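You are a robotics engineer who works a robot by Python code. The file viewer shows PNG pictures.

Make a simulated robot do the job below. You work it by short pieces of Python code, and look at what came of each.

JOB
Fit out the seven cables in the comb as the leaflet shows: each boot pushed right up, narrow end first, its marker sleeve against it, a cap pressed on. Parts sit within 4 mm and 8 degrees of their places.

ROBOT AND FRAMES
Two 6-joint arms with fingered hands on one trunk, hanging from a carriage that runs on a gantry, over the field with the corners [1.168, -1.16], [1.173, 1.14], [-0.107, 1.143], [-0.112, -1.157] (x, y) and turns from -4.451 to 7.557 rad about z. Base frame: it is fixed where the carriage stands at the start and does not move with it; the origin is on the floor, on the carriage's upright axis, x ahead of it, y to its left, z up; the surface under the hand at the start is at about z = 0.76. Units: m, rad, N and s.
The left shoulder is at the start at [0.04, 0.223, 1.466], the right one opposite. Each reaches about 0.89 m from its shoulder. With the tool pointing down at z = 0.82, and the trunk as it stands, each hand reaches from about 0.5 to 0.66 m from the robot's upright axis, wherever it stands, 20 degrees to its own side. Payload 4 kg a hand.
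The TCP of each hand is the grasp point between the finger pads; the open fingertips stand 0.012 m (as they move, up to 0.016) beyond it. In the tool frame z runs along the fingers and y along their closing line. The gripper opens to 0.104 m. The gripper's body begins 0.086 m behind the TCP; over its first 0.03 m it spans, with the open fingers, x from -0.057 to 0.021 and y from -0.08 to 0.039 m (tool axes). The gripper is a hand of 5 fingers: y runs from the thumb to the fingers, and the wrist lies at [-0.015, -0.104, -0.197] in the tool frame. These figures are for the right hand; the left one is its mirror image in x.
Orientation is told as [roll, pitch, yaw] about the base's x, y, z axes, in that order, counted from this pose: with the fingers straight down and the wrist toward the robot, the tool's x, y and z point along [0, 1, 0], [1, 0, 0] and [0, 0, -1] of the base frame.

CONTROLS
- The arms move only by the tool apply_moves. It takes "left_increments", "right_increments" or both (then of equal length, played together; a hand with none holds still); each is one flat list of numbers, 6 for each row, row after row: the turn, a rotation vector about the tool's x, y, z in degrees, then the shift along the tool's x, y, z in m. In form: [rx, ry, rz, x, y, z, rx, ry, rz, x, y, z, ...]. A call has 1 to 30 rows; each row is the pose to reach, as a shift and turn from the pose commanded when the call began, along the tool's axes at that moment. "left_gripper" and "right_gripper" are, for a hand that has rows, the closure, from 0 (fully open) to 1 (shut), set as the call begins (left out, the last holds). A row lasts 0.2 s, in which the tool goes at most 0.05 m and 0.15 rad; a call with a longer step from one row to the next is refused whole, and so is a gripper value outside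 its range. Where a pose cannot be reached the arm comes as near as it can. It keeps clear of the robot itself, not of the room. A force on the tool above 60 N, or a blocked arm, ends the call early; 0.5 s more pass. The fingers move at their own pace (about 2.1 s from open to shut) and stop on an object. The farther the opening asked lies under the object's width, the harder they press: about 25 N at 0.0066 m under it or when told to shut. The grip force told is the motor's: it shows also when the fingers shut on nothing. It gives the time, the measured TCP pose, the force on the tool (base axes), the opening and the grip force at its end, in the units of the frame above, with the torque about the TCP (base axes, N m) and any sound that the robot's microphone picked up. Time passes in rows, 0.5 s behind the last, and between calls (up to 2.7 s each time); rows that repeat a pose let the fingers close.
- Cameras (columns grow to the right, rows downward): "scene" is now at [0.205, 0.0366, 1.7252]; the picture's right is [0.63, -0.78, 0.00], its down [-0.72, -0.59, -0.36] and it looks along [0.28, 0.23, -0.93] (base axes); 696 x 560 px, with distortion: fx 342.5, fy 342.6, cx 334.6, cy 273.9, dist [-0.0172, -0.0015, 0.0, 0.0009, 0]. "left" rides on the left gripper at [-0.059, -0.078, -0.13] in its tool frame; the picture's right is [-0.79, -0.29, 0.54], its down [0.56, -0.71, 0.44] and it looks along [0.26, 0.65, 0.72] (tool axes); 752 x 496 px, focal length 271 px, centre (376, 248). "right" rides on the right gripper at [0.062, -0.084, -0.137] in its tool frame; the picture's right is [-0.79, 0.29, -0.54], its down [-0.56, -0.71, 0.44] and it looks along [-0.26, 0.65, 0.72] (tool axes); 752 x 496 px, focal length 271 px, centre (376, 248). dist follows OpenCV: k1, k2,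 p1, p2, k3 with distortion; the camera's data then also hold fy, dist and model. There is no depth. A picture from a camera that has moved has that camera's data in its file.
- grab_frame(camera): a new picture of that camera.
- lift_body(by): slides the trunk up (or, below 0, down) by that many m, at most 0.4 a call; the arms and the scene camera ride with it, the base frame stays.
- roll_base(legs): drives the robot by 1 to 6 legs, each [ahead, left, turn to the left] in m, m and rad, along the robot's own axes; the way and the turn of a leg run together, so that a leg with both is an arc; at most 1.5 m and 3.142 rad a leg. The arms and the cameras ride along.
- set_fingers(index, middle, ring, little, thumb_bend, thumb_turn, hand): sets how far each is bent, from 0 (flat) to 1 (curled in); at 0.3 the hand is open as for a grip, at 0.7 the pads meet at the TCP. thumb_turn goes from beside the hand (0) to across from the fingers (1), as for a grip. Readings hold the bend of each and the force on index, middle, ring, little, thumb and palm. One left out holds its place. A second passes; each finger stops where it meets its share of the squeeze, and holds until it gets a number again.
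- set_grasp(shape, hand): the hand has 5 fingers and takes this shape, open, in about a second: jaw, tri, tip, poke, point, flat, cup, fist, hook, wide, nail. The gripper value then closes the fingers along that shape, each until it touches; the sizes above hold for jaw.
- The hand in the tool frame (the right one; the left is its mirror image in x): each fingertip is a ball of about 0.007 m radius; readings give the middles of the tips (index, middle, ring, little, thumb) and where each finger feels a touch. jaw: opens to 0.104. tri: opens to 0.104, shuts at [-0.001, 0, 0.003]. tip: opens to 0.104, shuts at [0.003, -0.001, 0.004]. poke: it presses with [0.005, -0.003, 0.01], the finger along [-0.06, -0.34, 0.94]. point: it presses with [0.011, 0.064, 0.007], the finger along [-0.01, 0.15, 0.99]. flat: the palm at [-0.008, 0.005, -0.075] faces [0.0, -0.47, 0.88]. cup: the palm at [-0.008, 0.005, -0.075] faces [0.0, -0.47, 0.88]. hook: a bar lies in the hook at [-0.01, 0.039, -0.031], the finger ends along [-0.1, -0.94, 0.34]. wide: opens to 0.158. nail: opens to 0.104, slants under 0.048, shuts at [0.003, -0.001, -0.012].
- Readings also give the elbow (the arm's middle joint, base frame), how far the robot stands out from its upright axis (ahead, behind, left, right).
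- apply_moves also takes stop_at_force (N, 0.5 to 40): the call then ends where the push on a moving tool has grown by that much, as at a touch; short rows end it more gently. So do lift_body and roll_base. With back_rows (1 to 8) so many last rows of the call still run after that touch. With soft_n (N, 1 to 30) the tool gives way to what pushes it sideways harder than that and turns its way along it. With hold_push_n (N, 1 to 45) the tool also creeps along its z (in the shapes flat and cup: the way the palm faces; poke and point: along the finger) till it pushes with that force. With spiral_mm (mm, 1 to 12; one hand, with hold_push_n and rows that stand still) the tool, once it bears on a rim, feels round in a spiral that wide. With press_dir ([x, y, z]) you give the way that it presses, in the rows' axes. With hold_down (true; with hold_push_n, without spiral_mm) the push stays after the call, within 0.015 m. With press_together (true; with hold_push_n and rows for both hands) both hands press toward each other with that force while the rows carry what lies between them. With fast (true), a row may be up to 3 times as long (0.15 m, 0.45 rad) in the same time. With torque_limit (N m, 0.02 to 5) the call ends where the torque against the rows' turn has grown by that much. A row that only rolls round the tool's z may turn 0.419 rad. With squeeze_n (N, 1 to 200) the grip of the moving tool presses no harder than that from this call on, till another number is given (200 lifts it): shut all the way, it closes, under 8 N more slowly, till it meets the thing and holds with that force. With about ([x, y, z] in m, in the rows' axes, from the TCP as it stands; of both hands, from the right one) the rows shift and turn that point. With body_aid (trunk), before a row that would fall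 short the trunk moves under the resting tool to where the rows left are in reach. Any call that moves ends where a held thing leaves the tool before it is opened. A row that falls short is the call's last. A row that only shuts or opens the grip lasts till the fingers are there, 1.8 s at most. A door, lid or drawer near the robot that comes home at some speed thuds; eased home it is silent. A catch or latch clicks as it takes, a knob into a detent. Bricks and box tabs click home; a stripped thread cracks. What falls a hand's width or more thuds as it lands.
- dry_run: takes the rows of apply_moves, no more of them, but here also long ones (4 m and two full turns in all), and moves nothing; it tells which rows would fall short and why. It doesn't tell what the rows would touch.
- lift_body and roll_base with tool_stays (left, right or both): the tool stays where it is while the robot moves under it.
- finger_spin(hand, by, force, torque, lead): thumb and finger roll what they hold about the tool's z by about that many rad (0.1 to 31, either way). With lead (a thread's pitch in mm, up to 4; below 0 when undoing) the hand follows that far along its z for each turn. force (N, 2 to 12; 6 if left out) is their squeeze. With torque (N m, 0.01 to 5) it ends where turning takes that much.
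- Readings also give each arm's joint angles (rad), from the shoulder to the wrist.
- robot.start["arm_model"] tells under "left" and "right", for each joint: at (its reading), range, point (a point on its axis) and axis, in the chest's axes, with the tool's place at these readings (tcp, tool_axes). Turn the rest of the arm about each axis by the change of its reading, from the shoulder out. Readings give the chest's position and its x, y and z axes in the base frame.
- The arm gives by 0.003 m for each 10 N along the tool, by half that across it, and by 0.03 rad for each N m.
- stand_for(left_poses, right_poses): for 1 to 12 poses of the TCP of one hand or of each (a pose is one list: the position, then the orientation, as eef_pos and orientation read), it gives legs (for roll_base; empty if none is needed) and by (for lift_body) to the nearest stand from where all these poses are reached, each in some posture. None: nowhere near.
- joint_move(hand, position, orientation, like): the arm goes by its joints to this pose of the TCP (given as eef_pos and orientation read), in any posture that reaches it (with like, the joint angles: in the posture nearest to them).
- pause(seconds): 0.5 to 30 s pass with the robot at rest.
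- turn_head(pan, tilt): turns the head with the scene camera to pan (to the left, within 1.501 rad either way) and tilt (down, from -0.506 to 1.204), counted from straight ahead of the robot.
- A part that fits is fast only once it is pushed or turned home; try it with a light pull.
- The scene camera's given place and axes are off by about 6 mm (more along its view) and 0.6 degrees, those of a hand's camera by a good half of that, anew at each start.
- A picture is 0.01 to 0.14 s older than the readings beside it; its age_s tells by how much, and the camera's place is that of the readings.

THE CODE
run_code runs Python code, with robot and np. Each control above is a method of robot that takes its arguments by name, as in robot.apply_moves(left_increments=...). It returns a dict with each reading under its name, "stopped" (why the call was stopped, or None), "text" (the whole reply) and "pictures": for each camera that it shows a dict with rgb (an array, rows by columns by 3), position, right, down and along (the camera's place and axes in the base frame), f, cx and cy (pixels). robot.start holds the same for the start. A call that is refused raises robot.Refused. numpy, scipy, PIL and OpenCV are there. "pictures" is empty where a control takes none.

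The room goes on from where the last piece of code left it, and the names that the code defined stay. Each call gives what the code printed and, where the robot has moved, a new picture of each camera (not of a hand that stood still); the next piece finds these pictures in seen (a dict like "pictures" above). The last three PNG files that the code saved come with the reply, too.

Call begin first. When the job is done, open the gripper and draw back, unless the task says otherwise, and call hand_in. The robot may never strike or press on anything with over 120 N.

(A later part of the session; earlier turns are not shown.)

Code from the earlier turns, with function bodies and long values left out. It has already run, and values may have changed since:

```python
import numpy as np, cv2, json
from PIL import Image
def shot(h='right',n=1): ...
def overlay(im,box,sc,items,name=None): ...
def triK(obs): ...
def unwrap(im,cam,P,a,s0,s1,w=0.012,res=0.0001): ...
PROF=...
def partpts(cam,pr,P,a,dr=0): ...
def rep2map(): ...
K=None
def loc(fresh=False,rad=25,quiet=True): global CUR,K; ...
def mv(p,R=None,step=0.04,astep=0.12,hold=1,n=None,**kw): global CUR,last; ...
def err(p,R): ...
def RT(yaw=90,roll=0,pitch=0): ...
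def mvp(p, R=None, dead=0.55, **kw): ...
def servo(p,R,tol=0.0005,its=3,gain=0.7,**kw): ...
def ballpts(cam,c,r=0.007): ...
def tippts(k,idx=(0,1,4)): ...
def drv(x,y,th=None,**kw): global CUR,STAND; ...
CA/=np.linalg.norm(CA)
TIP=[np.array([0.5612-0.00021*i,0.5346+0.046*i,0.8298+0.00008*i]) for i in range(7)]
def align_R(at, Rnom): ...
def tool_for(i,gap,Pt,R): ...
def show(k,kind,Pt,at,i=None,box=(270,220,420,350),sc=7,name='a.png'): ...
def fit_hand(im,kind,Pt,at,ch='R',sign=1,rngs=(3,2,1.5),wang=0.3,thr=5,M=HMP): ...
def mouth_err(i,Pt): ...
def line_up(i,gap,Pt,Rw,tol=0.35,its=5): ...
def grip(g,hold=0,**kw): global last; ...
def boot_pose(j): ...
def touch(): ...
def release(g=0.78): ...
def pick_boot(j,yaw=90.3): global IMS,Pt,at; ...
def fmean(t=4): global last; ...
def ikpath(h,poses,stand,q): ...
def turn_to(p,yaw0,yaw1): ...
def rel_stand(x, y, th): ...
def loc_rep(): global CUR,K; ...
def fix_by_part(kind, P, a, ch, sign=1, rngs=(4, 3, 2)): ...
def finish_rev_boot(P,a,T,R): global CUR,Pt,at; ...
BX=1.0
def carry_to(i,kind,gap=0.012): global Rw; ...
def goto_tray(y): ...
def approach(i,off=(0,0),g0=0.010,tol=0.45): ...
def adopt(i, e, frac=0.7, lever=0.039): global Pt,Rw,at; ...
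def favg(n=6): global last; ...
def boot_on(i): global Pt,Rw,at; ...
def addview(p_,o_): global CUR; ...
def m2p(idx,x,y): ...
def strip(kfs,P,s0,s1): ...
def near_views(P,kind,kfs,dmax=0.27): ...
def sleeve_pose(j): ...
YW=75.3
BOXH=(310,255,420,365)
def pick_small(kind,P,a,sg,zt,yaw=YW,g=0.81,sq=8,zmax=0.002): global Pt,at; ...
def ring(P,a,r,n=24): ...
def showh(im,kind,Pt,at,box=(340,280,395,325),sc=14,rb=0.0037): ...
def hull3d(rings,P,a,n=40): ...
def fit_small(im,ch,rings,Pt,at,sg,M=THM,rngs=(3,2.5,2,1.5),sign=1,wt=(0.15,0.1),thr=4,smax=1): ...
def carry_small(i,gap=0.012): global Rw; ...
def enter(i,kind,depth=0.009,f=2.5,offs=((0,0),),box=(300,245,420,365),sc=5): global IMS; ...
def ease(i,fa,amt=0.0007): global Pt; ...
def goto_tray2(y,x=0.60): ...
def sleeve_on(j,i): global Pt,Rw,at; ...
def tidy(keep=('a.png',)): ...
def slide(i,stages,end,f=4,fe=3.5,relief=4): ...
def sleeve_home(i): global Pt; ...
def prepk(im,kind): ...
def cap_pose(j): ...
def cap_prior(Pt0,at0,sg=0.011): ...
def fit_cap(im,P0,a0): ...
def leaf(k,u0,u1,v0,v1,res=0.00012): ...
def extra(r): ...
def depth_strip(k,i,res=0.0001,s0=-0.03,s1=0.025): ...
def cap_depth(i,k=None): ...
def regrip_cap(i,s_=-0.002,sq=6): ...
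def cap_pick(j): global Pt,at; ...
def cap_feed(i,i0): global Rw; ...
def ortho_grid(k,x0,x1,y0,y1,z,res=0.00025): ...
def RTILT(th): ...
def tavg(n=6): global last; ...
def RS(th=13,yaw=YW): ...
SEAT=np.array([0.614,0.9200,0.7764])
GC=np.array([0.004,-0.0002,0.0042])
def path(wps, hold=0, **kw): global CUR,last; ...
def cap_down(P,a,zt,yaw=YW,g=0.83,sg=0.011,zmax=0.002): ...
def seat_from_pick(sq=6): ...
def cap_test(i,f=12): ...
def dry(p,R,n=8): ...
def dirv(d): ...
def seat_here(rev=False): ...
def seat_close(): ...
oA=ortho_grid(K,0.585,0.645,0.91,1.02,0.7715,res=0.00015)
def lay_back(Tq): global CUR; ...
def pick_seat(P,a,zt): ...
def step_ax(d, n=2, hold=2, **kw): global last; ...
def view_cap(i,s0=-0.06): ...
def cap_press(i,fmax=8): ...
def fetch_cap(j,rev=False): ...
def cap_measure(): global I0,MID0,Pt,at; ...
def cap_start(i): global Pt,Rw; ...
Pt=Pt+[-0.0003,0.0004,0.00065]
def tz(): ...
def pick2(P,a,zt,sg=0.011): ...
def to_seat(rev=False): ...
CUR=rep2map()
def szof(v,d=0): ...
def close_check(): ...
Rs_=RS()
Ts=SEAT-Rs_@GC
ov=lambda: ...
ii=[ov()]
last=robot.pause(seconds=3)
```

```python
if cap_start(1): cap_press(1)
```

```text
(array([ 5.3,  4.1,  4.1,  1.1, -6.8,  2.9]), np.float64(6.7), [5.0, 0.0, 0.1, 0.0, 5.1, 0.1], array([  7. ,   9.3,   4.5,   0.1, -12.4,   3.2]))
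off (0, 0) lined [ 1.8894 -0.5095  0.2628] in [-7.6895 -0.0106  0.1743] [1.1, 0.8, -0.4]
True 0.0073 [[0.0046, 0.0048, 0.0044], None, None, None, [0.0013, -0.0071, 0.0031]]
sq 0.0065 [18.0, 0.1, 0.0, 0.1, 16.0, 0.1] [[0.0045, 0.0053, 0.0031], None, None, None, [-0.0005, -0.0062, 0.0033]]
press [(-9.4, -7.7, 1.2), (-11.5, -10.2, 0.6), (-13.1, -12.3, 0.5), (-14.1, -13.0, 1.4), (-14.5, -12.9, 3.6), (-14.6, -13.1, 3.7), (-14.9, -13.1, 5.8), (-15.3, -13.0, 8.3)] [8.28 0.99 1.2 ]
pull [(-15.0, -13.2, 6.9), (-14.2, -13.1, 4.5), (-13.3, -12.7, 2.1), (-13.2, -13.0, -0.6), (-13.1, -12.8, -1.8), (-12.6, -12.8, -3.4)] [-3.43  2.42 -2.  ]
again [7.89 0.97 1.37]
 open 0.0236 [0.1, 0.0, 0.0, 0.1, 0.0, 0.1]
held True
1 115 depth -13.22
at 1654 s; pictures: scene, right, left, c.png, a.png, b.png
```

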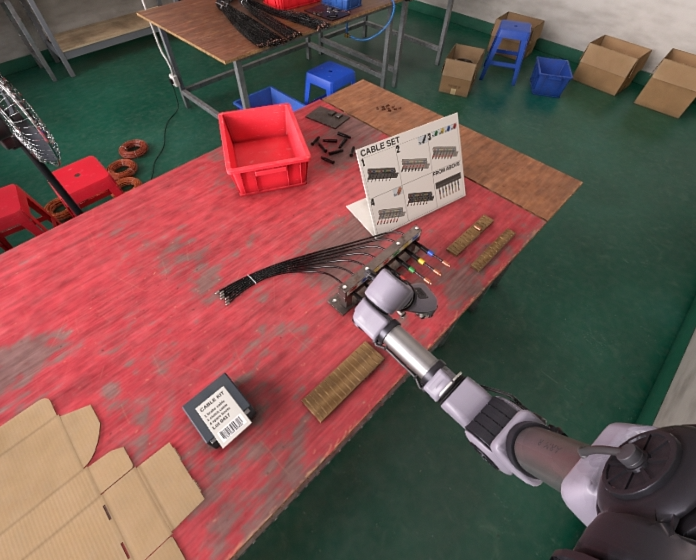

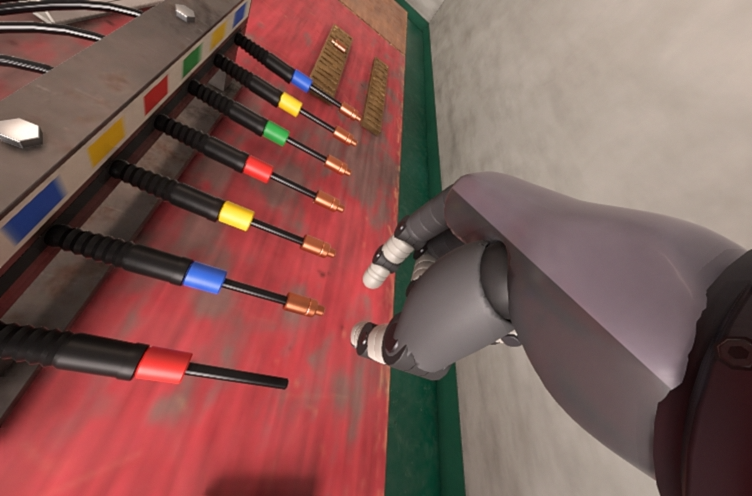

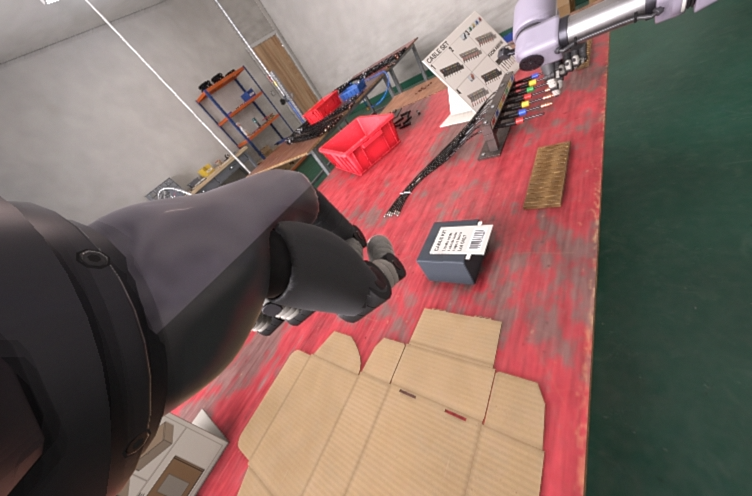

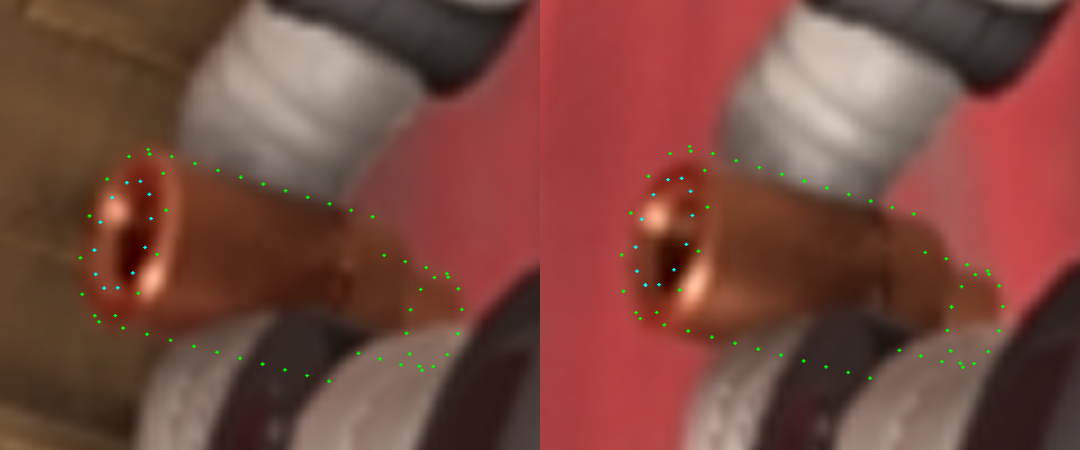

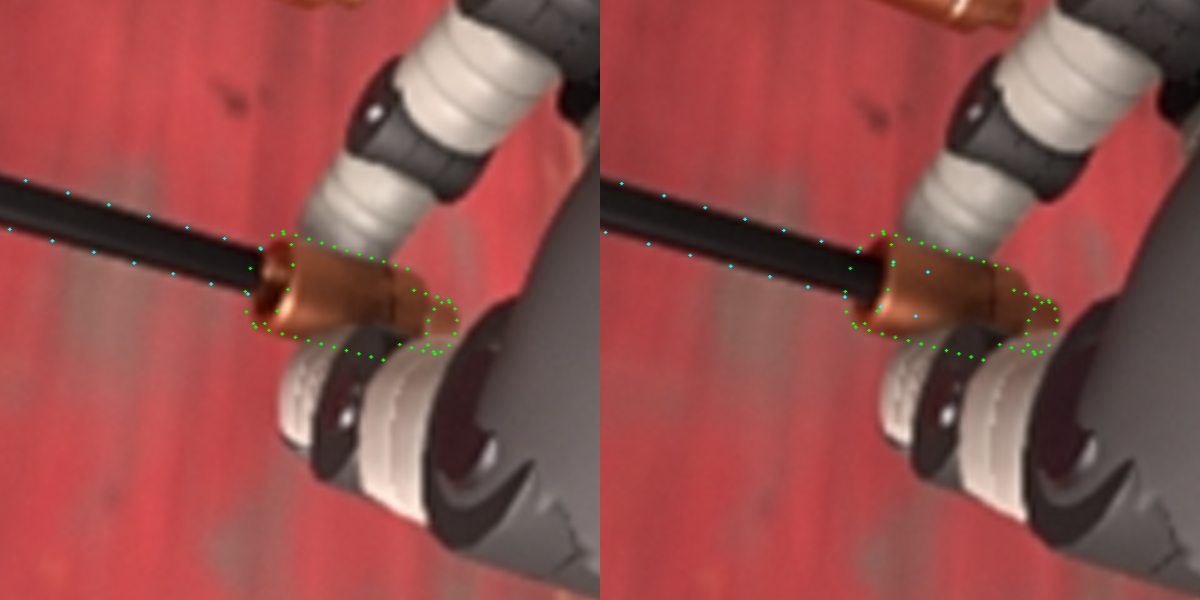

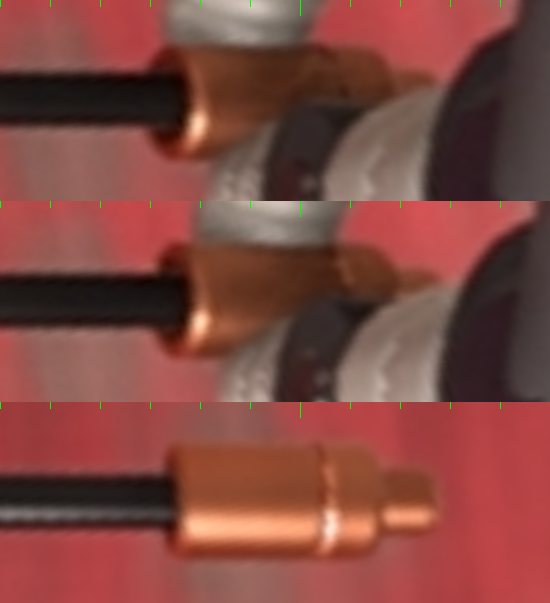

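```python
P,a=cap_pose(4);bx,by,_=last['robot x, y, heading']
mv([0.60,by+0.48,0.885],RT(YW),step=0.03,right_gripper=0.83);drv(BX,0.54);loc()
cap_down(P,a,0.7841,sg=0.0105)
close_check();to_seat(True);seat_close()
Image.fromarray(overlay(shot(n=2)['rgb'],(340,275,400,325),10,[])).save('c.png')
```

```text
above (array([0.1885, 0.4516, 0.053 ]), array([-0.2211,  0.0732, -0.0655])) 0.0175 130
STOPPED: stopped in row 12 (right hand): the force on the tool changed by as much as was asked; the commanded pose now lies on the row's line, as far along as the tool got
down [-0.1016  0.5825 -0.5584] [0.5, 0.0, 0.0, 0.1, 0.1, 0.0] [[0.0109, 0.0154, 0.0123], None, None, None, None]
picked 0.0069 4.6 [[0.0044, 0.0059, 0.0051], None, None, None, [0.002, -0.0052, 0.0044]]
w 0.0069 [[0.0049, 0.0054, 0.0048], None, None, None, [0.0019, -0.0067, 0.0055]] (array([0.9546, 1.2198, 3.7396]), array([-0.0242, -0.3281, -0.1069])) 81
set 0.0082 [[0.0049, 0.0043, 0.0043], None, None, None, [0.0021, -0.0056, 0.0053]] [1.7, 0.9, 1.8]
open [ 0.1781 -1.0601 -1.159 ] 0.0143 [0.1, 0.1, 0.0, 0.1, 0.1, 0.0]
low [-0.3683  0.4807  0.5302] [0.1, 0.0, 0.0, 0.0, 0.2, 0.1] [None, None, None, None, [0.0013, -0.0069, 0.0035]]
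low [ 0.1641 -0.18   -0.1392]
0.0086 [[0.0049, 0.0063, 0.0043], None, None, None, [0.0021, -0.0061, 0.0024]] [5.3, 0.1, 0.0, 0.0, 5.3, 0.0]
(array([ 4.6,  5.4,  4.4,  2.3, -5.9,  2.9]), np.float64(8.0), [5.5, 0.1, 0.0, 0.0, 5.4, 0.0], array([  6.2,  10.6,   4.1,   0.4, -11. ,   2.9]))
at 1680 s; pictures: scene, right, left, b.png, a.png, c.png
```

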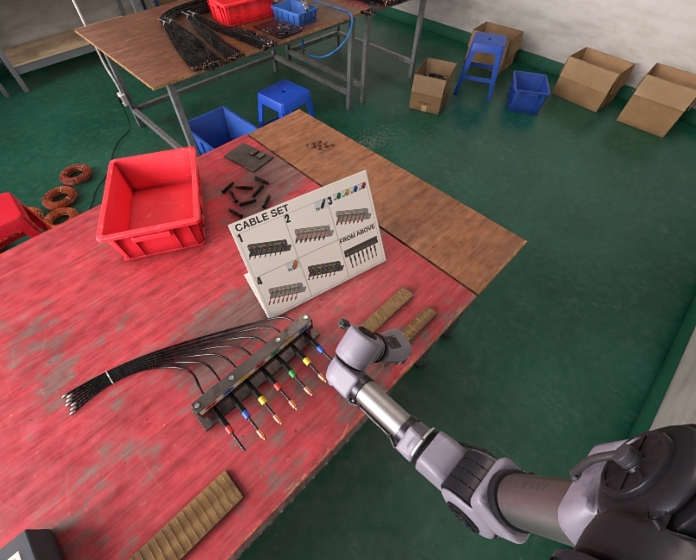

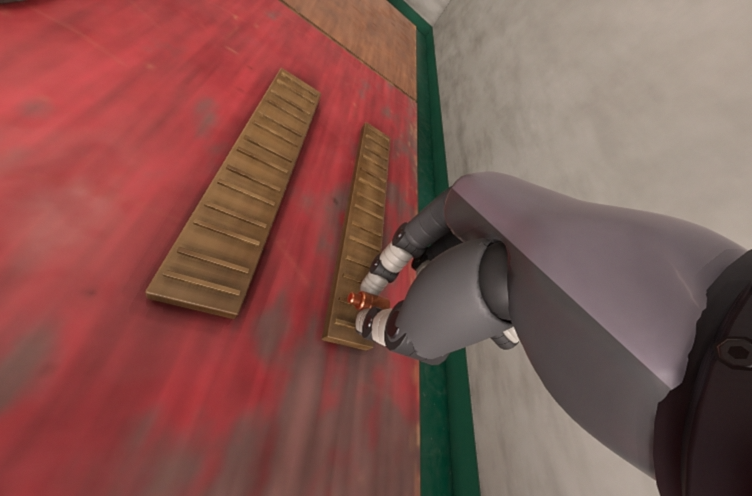

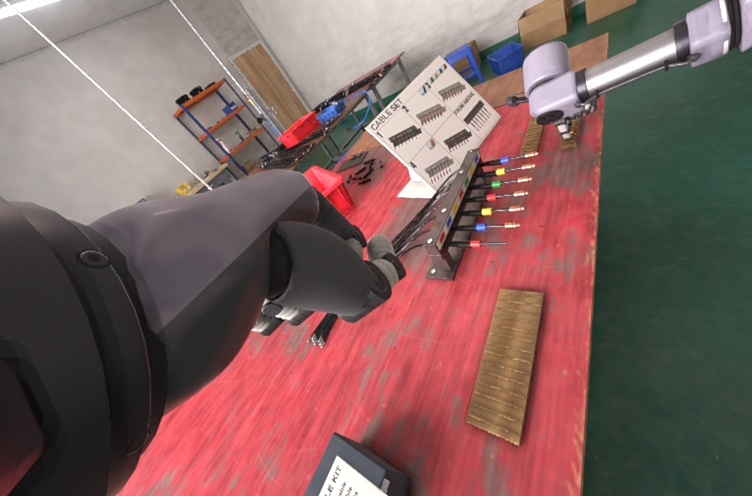

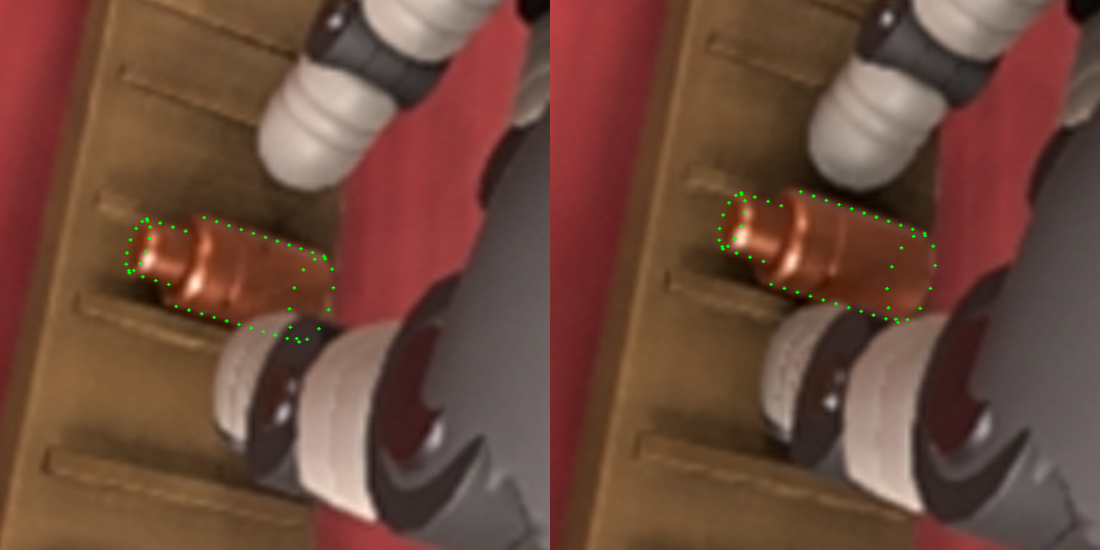

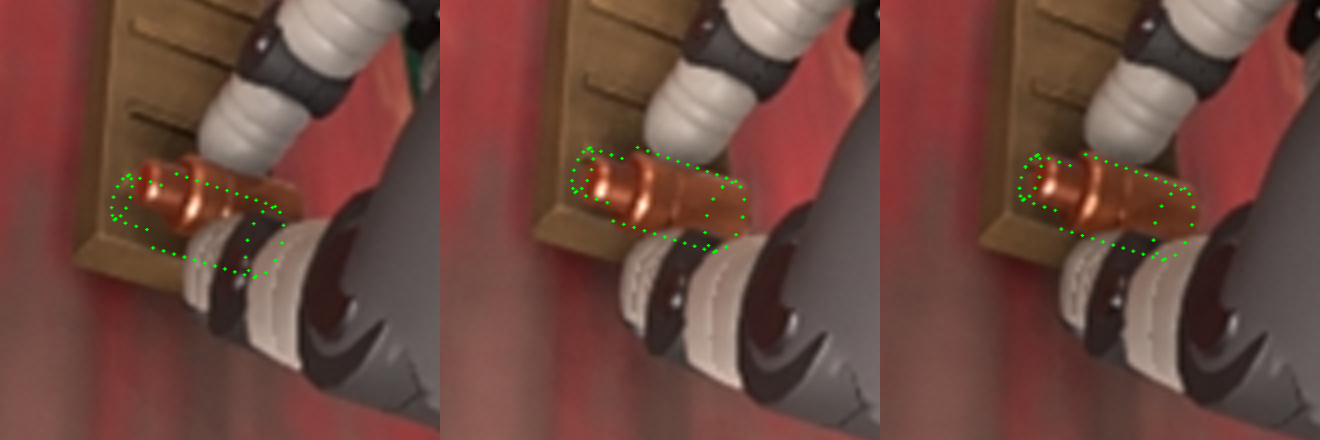

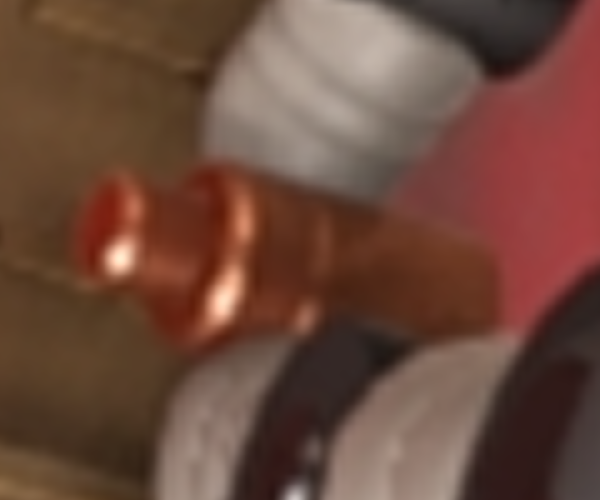

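```python
mv([0.612,0.96,0.83],step=0.02)
drv(1.015,0.55);loc();mv([0.612,0.97,0.83],RT(YW),step=0.02);loc();print(CUR[0],K.n,last['right_gripper_width'],touch())
turn_to(np.array([0.612,0.97,0.83]),YW,255);print(last['right_gripper_width'],touch())
Rq=RT(255);Tq=np.array([0.614,0.967,0.7764])-Rq@GC+[0.001,-0.0025,0]
mv([Tq[0],Tq[1],0.805],Rq,step=0.01,stop_at_force=4);loc_rep();CUR=rep2map()
oB=ortho_grid(K,0.585,0.645,0.91,1.02,0.7715,res=0.00015)
Image.fromarray(np.hstack([oA,oB])).save('c.png')
lay_back(Tq)
mv([0.635,0.97,0.825],RT(YW),step=0.02);loc();K.im=shot(n=3)['rgb']
Image.fromarray(ortho_grid(K,0.58,0.65,0.94,1.0,0.7764,res=0.0001)).save('a.png');tidy(('a.png','c.png'))
```

```text
[0.6136 0.9706 0.8296] 188 0.008 [[0.0052, 0.0058, 0.0035], None, None, None, [0.0017, -0.0062, 0.0026]]
0.008 [[0.0045, 0.0059, 0.004], None, None, None, [0.0022, -0.0061, 0.0036]]
STOPPED: stopped in row 10 (right hand): the force on the tool changed by as much as was asked; the commanded pose now lies on the row's line, as far along as the tool got
[-1.6671  0.5419  2.996 ] 0.0095 [[0.0051, 0.006, 0.003], None, None, None, [0.0025, -0.006, 0.0039]]
[0.6127 0.9697 0.8289] 183
at 1709 s; pictures: scene, right, left, c.png, a.png
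```

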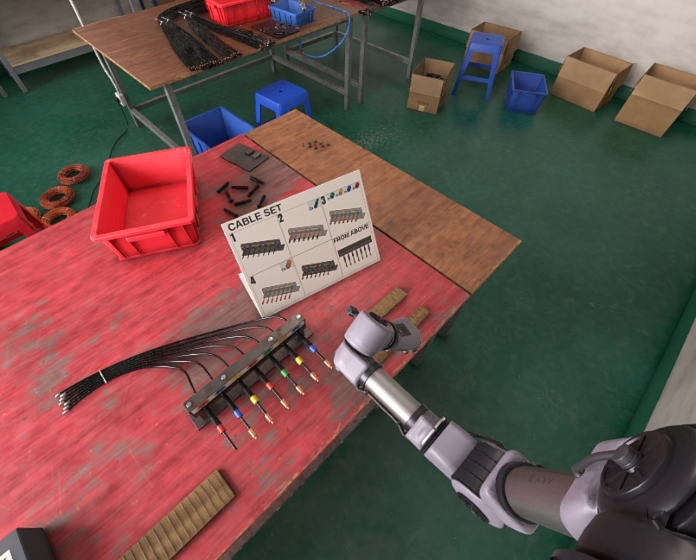

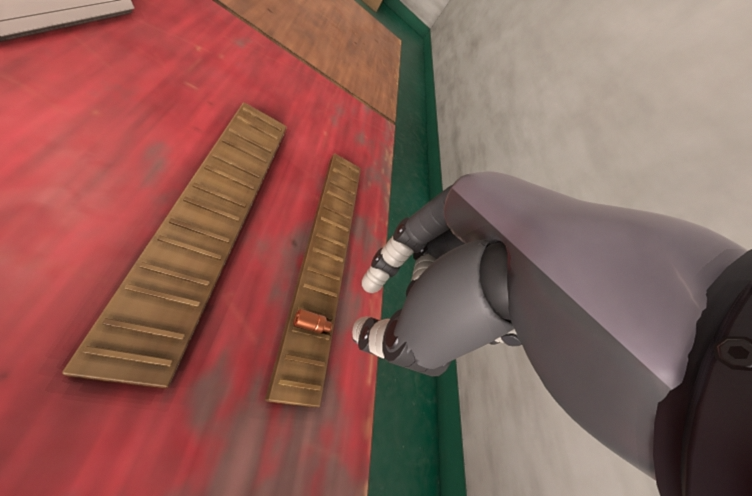

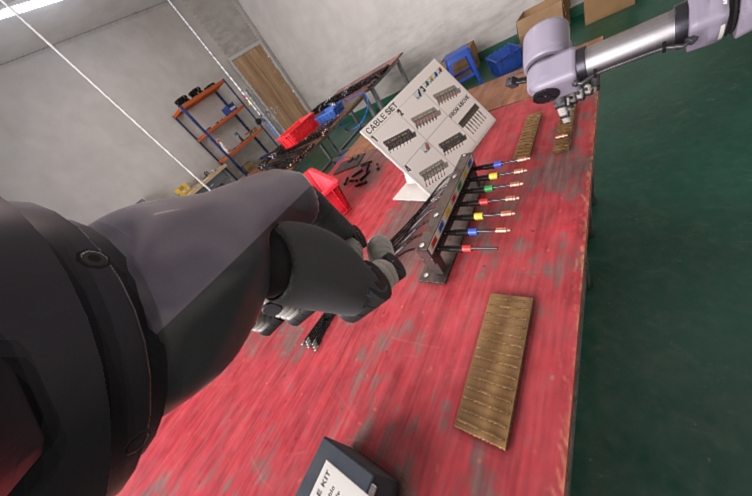

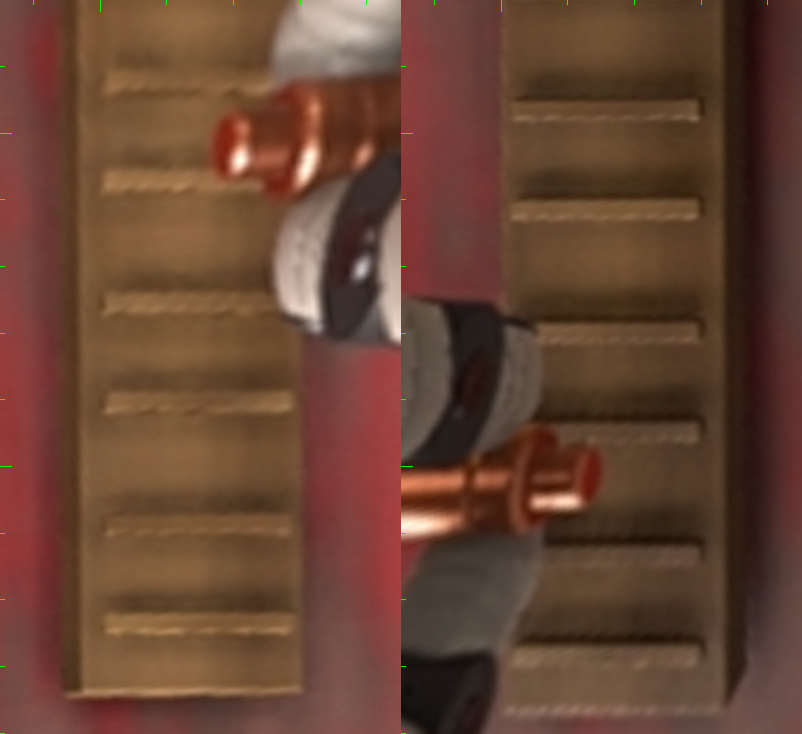

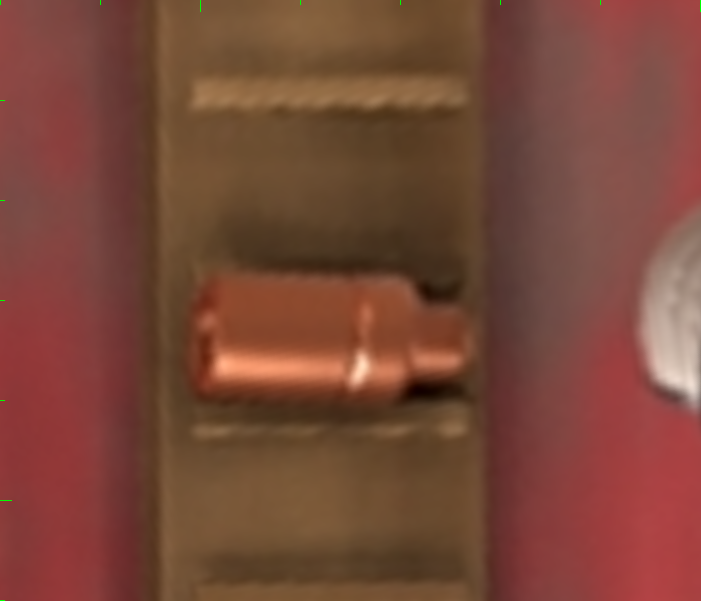

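```python
mv([0.62,0.99,0.83],step=0.02);drv(BX,0.49);loc()
cap_down(np.array([0.6004,0.9662,0.7764]),CA.copy(),0.7830)
close_check()
p_=CUR[0].copy();path([(np.array([p_[0],p_[1],0.797]),CUR[1],3)]);assert not last['stopped']
seat_here();seat_close();last=robot.pause(seconds=3)
Image.fromarray(overlay(shot(n=2)['rgb'],(340,275,400,325),10,[])).save('c.png')
```

```text
above (array([ 0.4175, -0.1845, -0.225 ]), array([ 0.1071, -0.154 , -0.0182])) 0.0187 128
STOPPED: stopped in row 12 (right hand): the force on the tool changed by as much as was asked; the commanded pose now lies on the row's line, as far along as the tool got
down [-0.5776  0.6066  0.0401] [0.0, 0.0, 0.0, 0.0, 0.5, 0.0] [None, None, None, None, [0.004, -0.0205, 0.0119]]
picked 0.0061 5.35 [[0.0055, 0.0051, 0.0056], None, None, None, [0.0009, -0.0065, 0.0053]]
STOPPED: stopped in row 4 (right hand): the force on the tool changed by as much as was asked; the commanded pose now lies on the row's line, as far along as the tool got
 again [0.6142 0.9659 0.7833] [0.0, 0.0, 0.0, 0.0, 0.3, 0.1]
picked 0.0058 5.050000000000001 [[0.0042, 0.0053, 0.0049], None, None, None, [0.001, -0.0057, 0.0053]]
w 0.0053 [[0.0042, 0.0054, 0.0043], None, None, None, [0.0021, -0.0053, 0.006]] (array([ 1.0853, -0.3825,  4.0776]), array([-0.1021,  0.2097, -0.0662])) 69
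STOPPED: stopped in row 6 (right hand): the force on the tool changed by as much as was asked; the commanded pose now lies on the row's line, as far along as the tool got
set 0.0053 [[0.0047, 0.0047, 0.0043], None, None, None, [0.0017, -0.006, 0.0062]] [0.0, -0.6, 0.3]
open [ 0.5744 -1.224   0.5381] 0.0126 [0.0, 0.1, 0.1, 0.0, 0.0, 0.1]
low [ 0.2173  0.0014 -0.4649] [0.1, 0.0, 0.0, 0.0, 0.0, 0.0] None
0.0051 [[0.0046, 0.0057, 0.0053], None, None, None, [0.0015, -0.0052, 0.0042]] [6.4, 0.0, 0.1, 0.0, 6.1, 0.1]
(array([ 5.1,  6.1,  4.1,  0.9, -6. ,  3. ]), np.float64(6.1), [6.1, 0.0, 0.1, 0.1, 6.2, 0.1], array([  5.5,   9.7,   4.3,  -0.8, -11.1,   2.8]))
at 1743 s; pictures: scene, right, left, b.png, a.png, c.png
```

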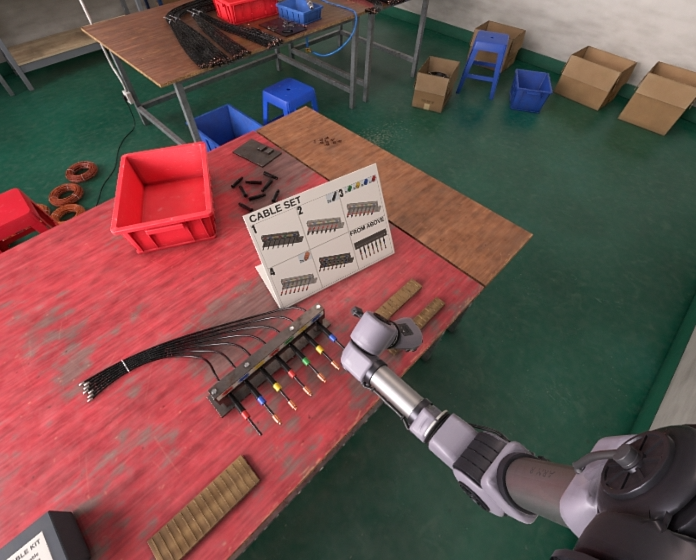

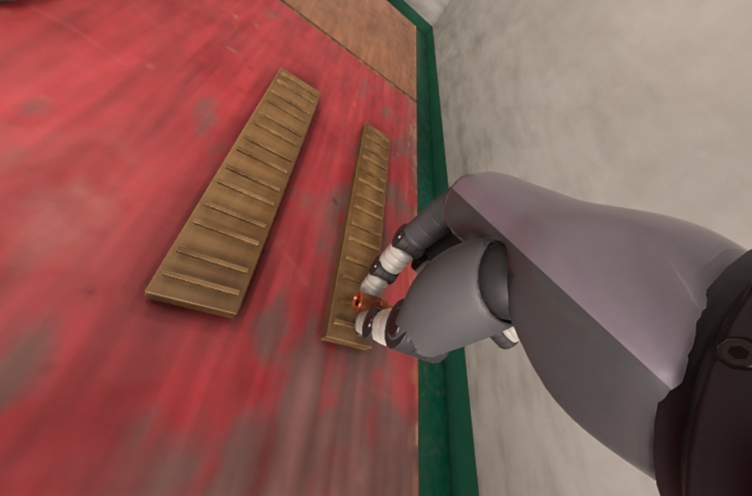

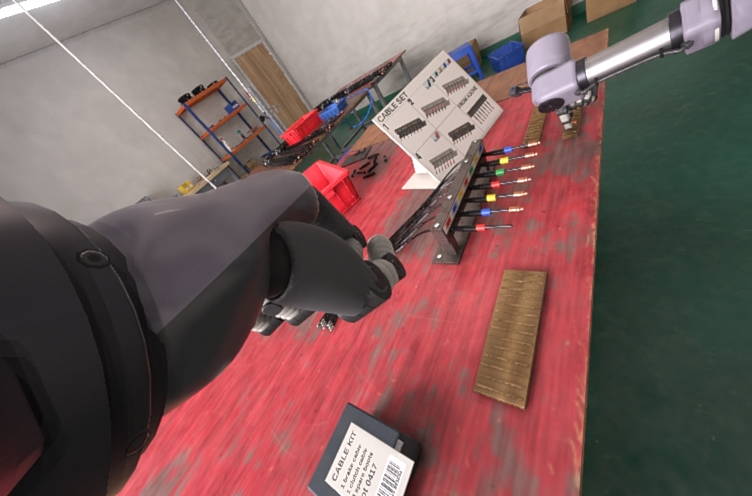

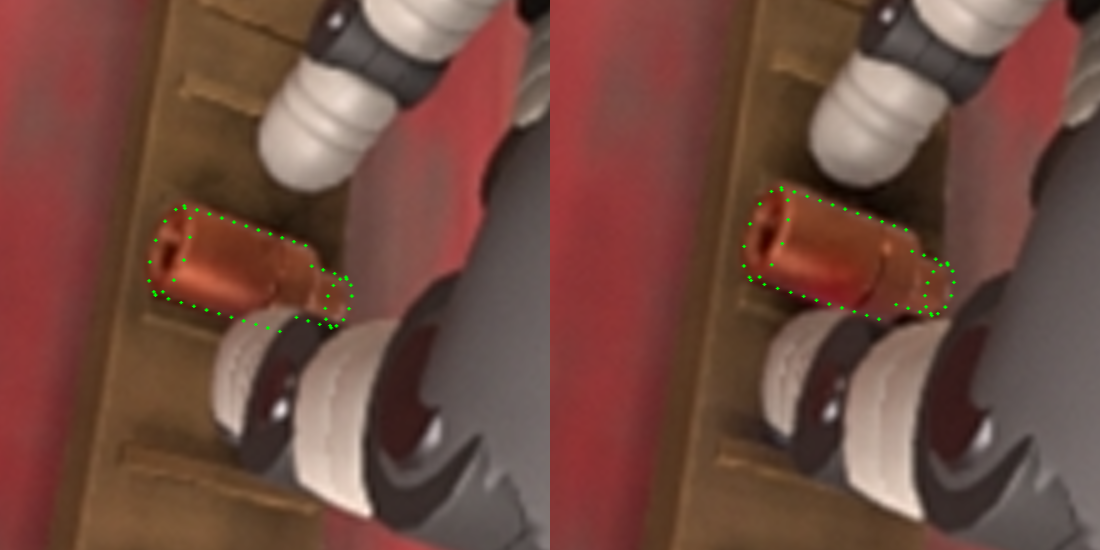

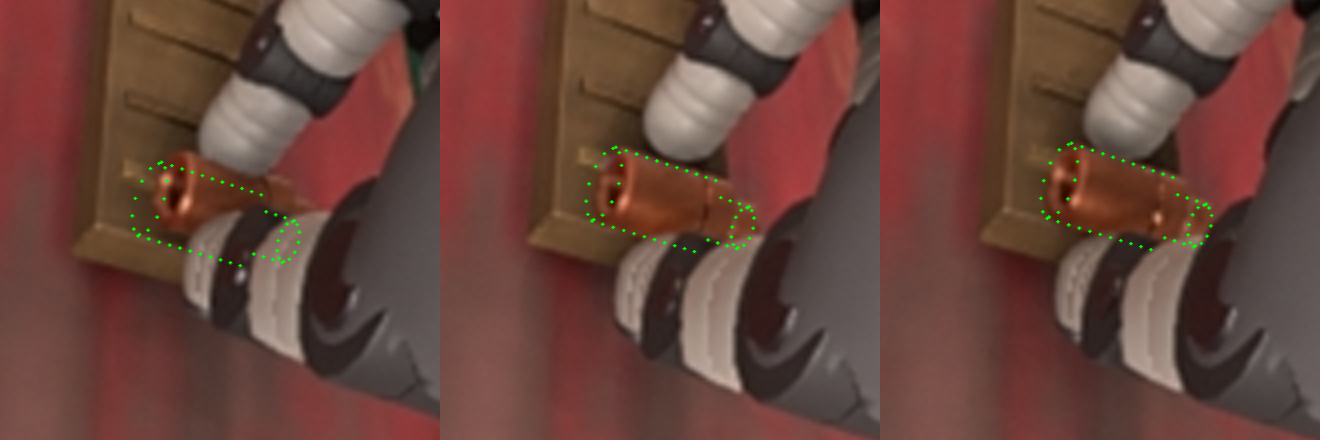

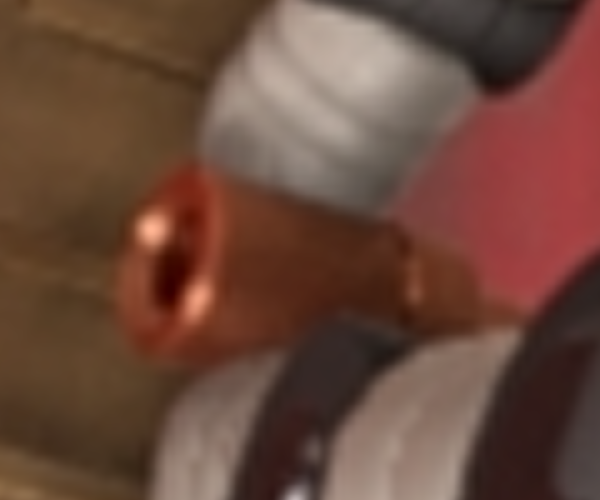

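```python
cap_measure();tidy(('c.png',))
```

```text
touch mid [ 0.0031 -0.0006  0.0041] fit [ 0.0131 -0.0025  0.0043] [-0.9516  0.3061  0.028 ] G [0.004  0.0005 0.0045] (array([-0.17,  0.46,  0.4 , -0.32, -0.06,  0.13]), 42)
at 1746 s; pictures: scene, c.png
```

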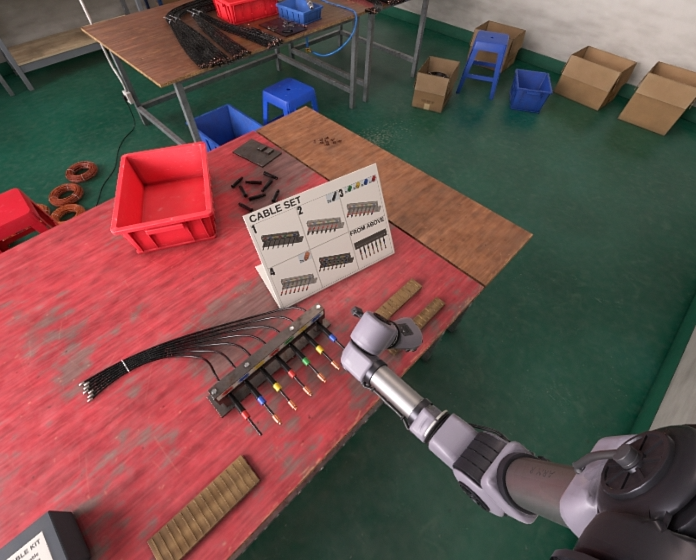

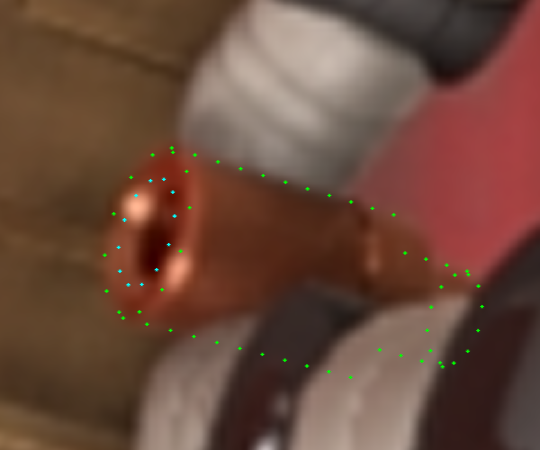

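```python
tv=tavg(10);print(tv);assert (tv[0][2]+tv[0][5])/2<4.4
Pt=Pt+[0.0001,-0.00015,-0.00025]
if cap_start(0): cap_press(0)
```

```text
(array([ 4.9,  5.2,  3.9,  1.1, -6.1,  3.3]), np.float64(7.4), [6.4, 0.1, 0.1, 0.0, 6.4, 0.0], array([  5.3,   9.3,   4.3,   0.4, -10.9,   3.1]))
(array([ 5.1,  4.5,  3.6,  1.7, -7.2,  2.8]), np.float64(7.5), [6.2, 0.0, 0.1, 0.0, 6.2, 0.0], array([  6.1,   9.5,   4.1,  -0.3, -11.7,   3.1]))
off (0, 0) lined [ 0.9142 -0.2417 -0.401 ] in [-7.3967 -0.1633 -0.2728] [1.3, 0.4, -0.3]
True 0.0067 [[0.0052, 0.0054, 0.0051], None, None, None, [0.0005, -0.0065, 0.0032]]
sq 0.005 [17.5, 0.0, 0.1, 0.0, 15.9, 0.0] [[0.0046, 0.0053, 0.0039], None, None, None, [0.0003, -0.005, 0.0034]]
press [(-9.0, -7.4, 2.1), (-11.3, -10.1, 1.7), (-12.8, -13.2, 0.3), (-13.9, -13.5, 1.0), (-14.3, -13.1, 3.2), (-14.7, -13.2, 5.1), (-14.8, -13.2, 5.2), (-15.1, -13.3, 7.6), (-15.6, -13.3, 9.8)] [ 9.85 -0.56  0.57]
pull [(-15.3, -13.3, 8.2), (-14.8, -13.2, 5.2), (-14.1, -13.0, 4.1), (-13.5, -12.6, 1.7), (-13.2, -12.7, 0.0), (-13.0, -12.9, -1.5), (-12.5, -12.9, -4.4)] [-4.38  1.76 -1.21]
again [ 7.13 -0.39  1.76]
 open 0.0209 [0.0, 0.0, 0.1, 0.0, 0.1, 0.1]
held True
0 98 depth -13.31
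at 1794 s; pictures: scene, right, left, c.png, a.png, b.png
```

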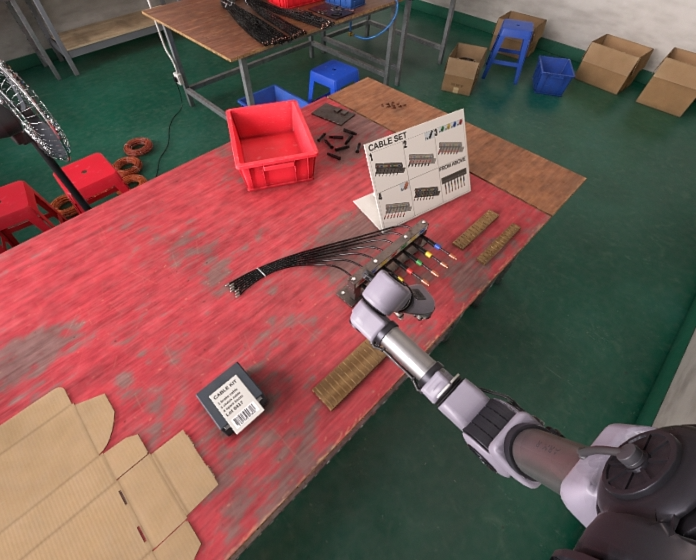

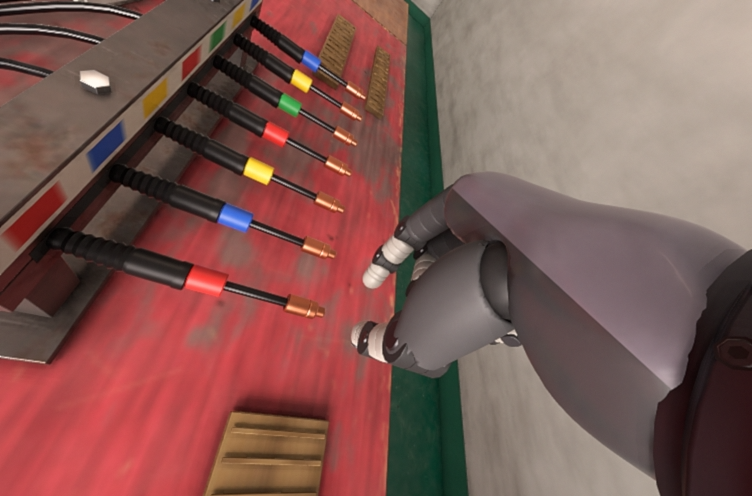

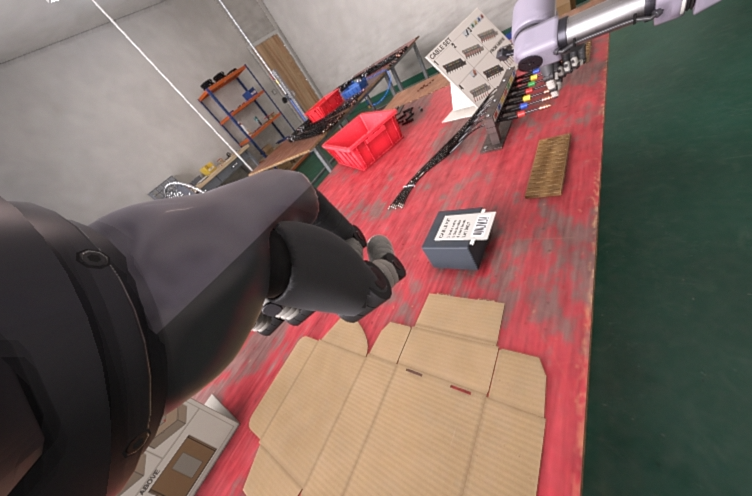

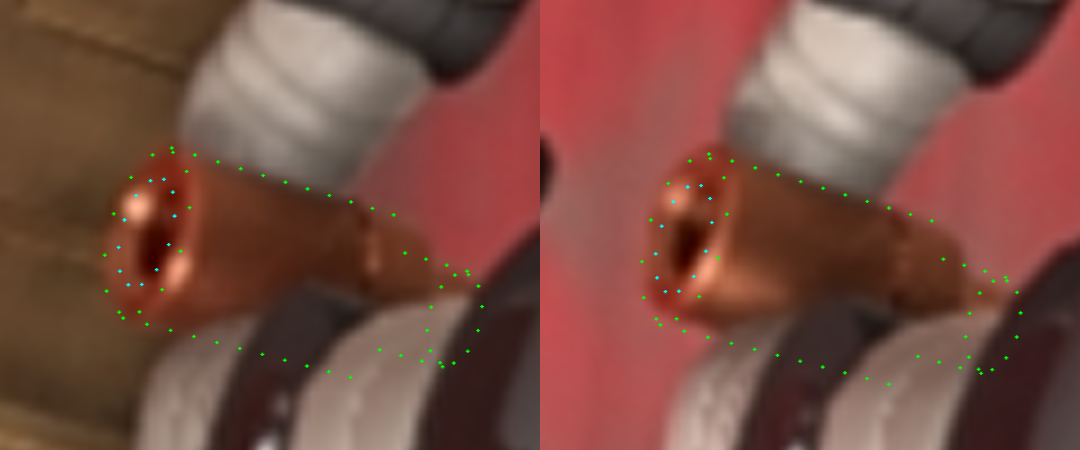

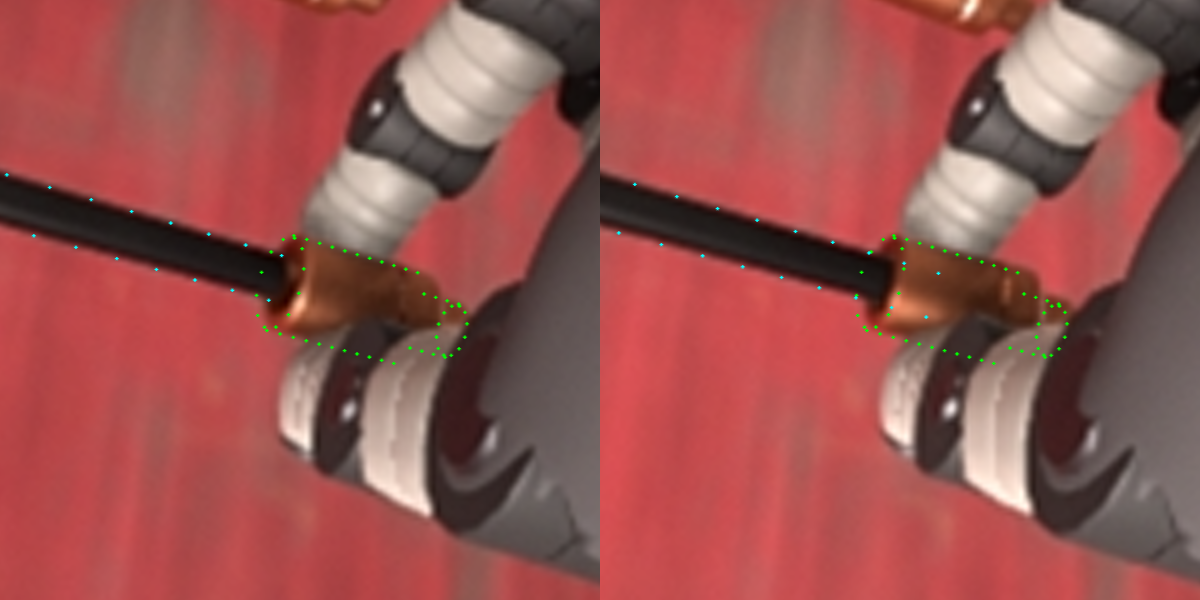

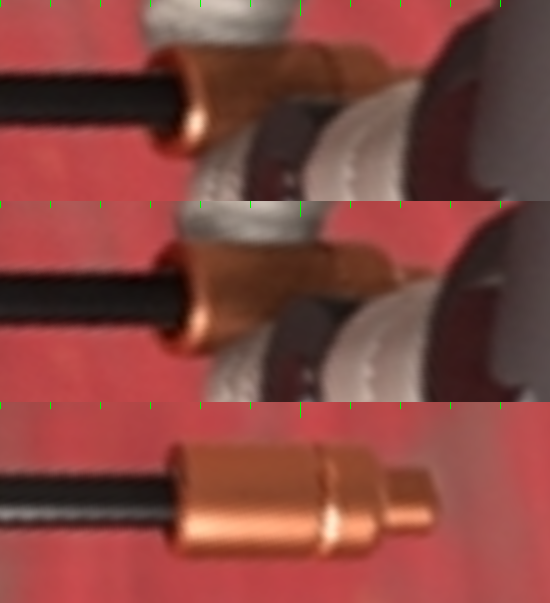

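```python
strips=[]
for i in range(7):
    bx,by,_=last['robot x, y, heading']
    if TIP[i][1]-by>0.56: 
        mv(CUR[0]+[0.01,0,0.01],step=0.02);drv(BX,TIP[i][1]-0.46);loc()
    mv(TIP[i]+[0.025,0.01,0.04],RT(YW+5),step=0.02);loc();K.im=shot(n=4)['rgb']
    print(i,K.n,round(cap_depth(i),1))
    u=unwrap(K.im,K.cam,TIP[i],CA,-0.14,0.02,w=0.011,res=0.0001).copy()
    for s_ in np.arange(-0.14,0.02,0.005): u[:(16 if abs(s_)<1e-6 or abs(s_+0.125)<1e-6 else 7),int(round((s_+0.14)/0.0001))]=(0,255,0)
    strips.append((255*(u/255.)**0.65).astype(np.uint8))
Image.fromarray(np.vstack(strips)).save('a.png');tidy()
```

```text
0 144 -13.3
1 157 -13.2
2 181 -13.4
3 185 -13.6
4 219 -13.3
5 232 -13.2
6 245 -13.7
at 1808 s; pictures: scene, right, left, a.png
```

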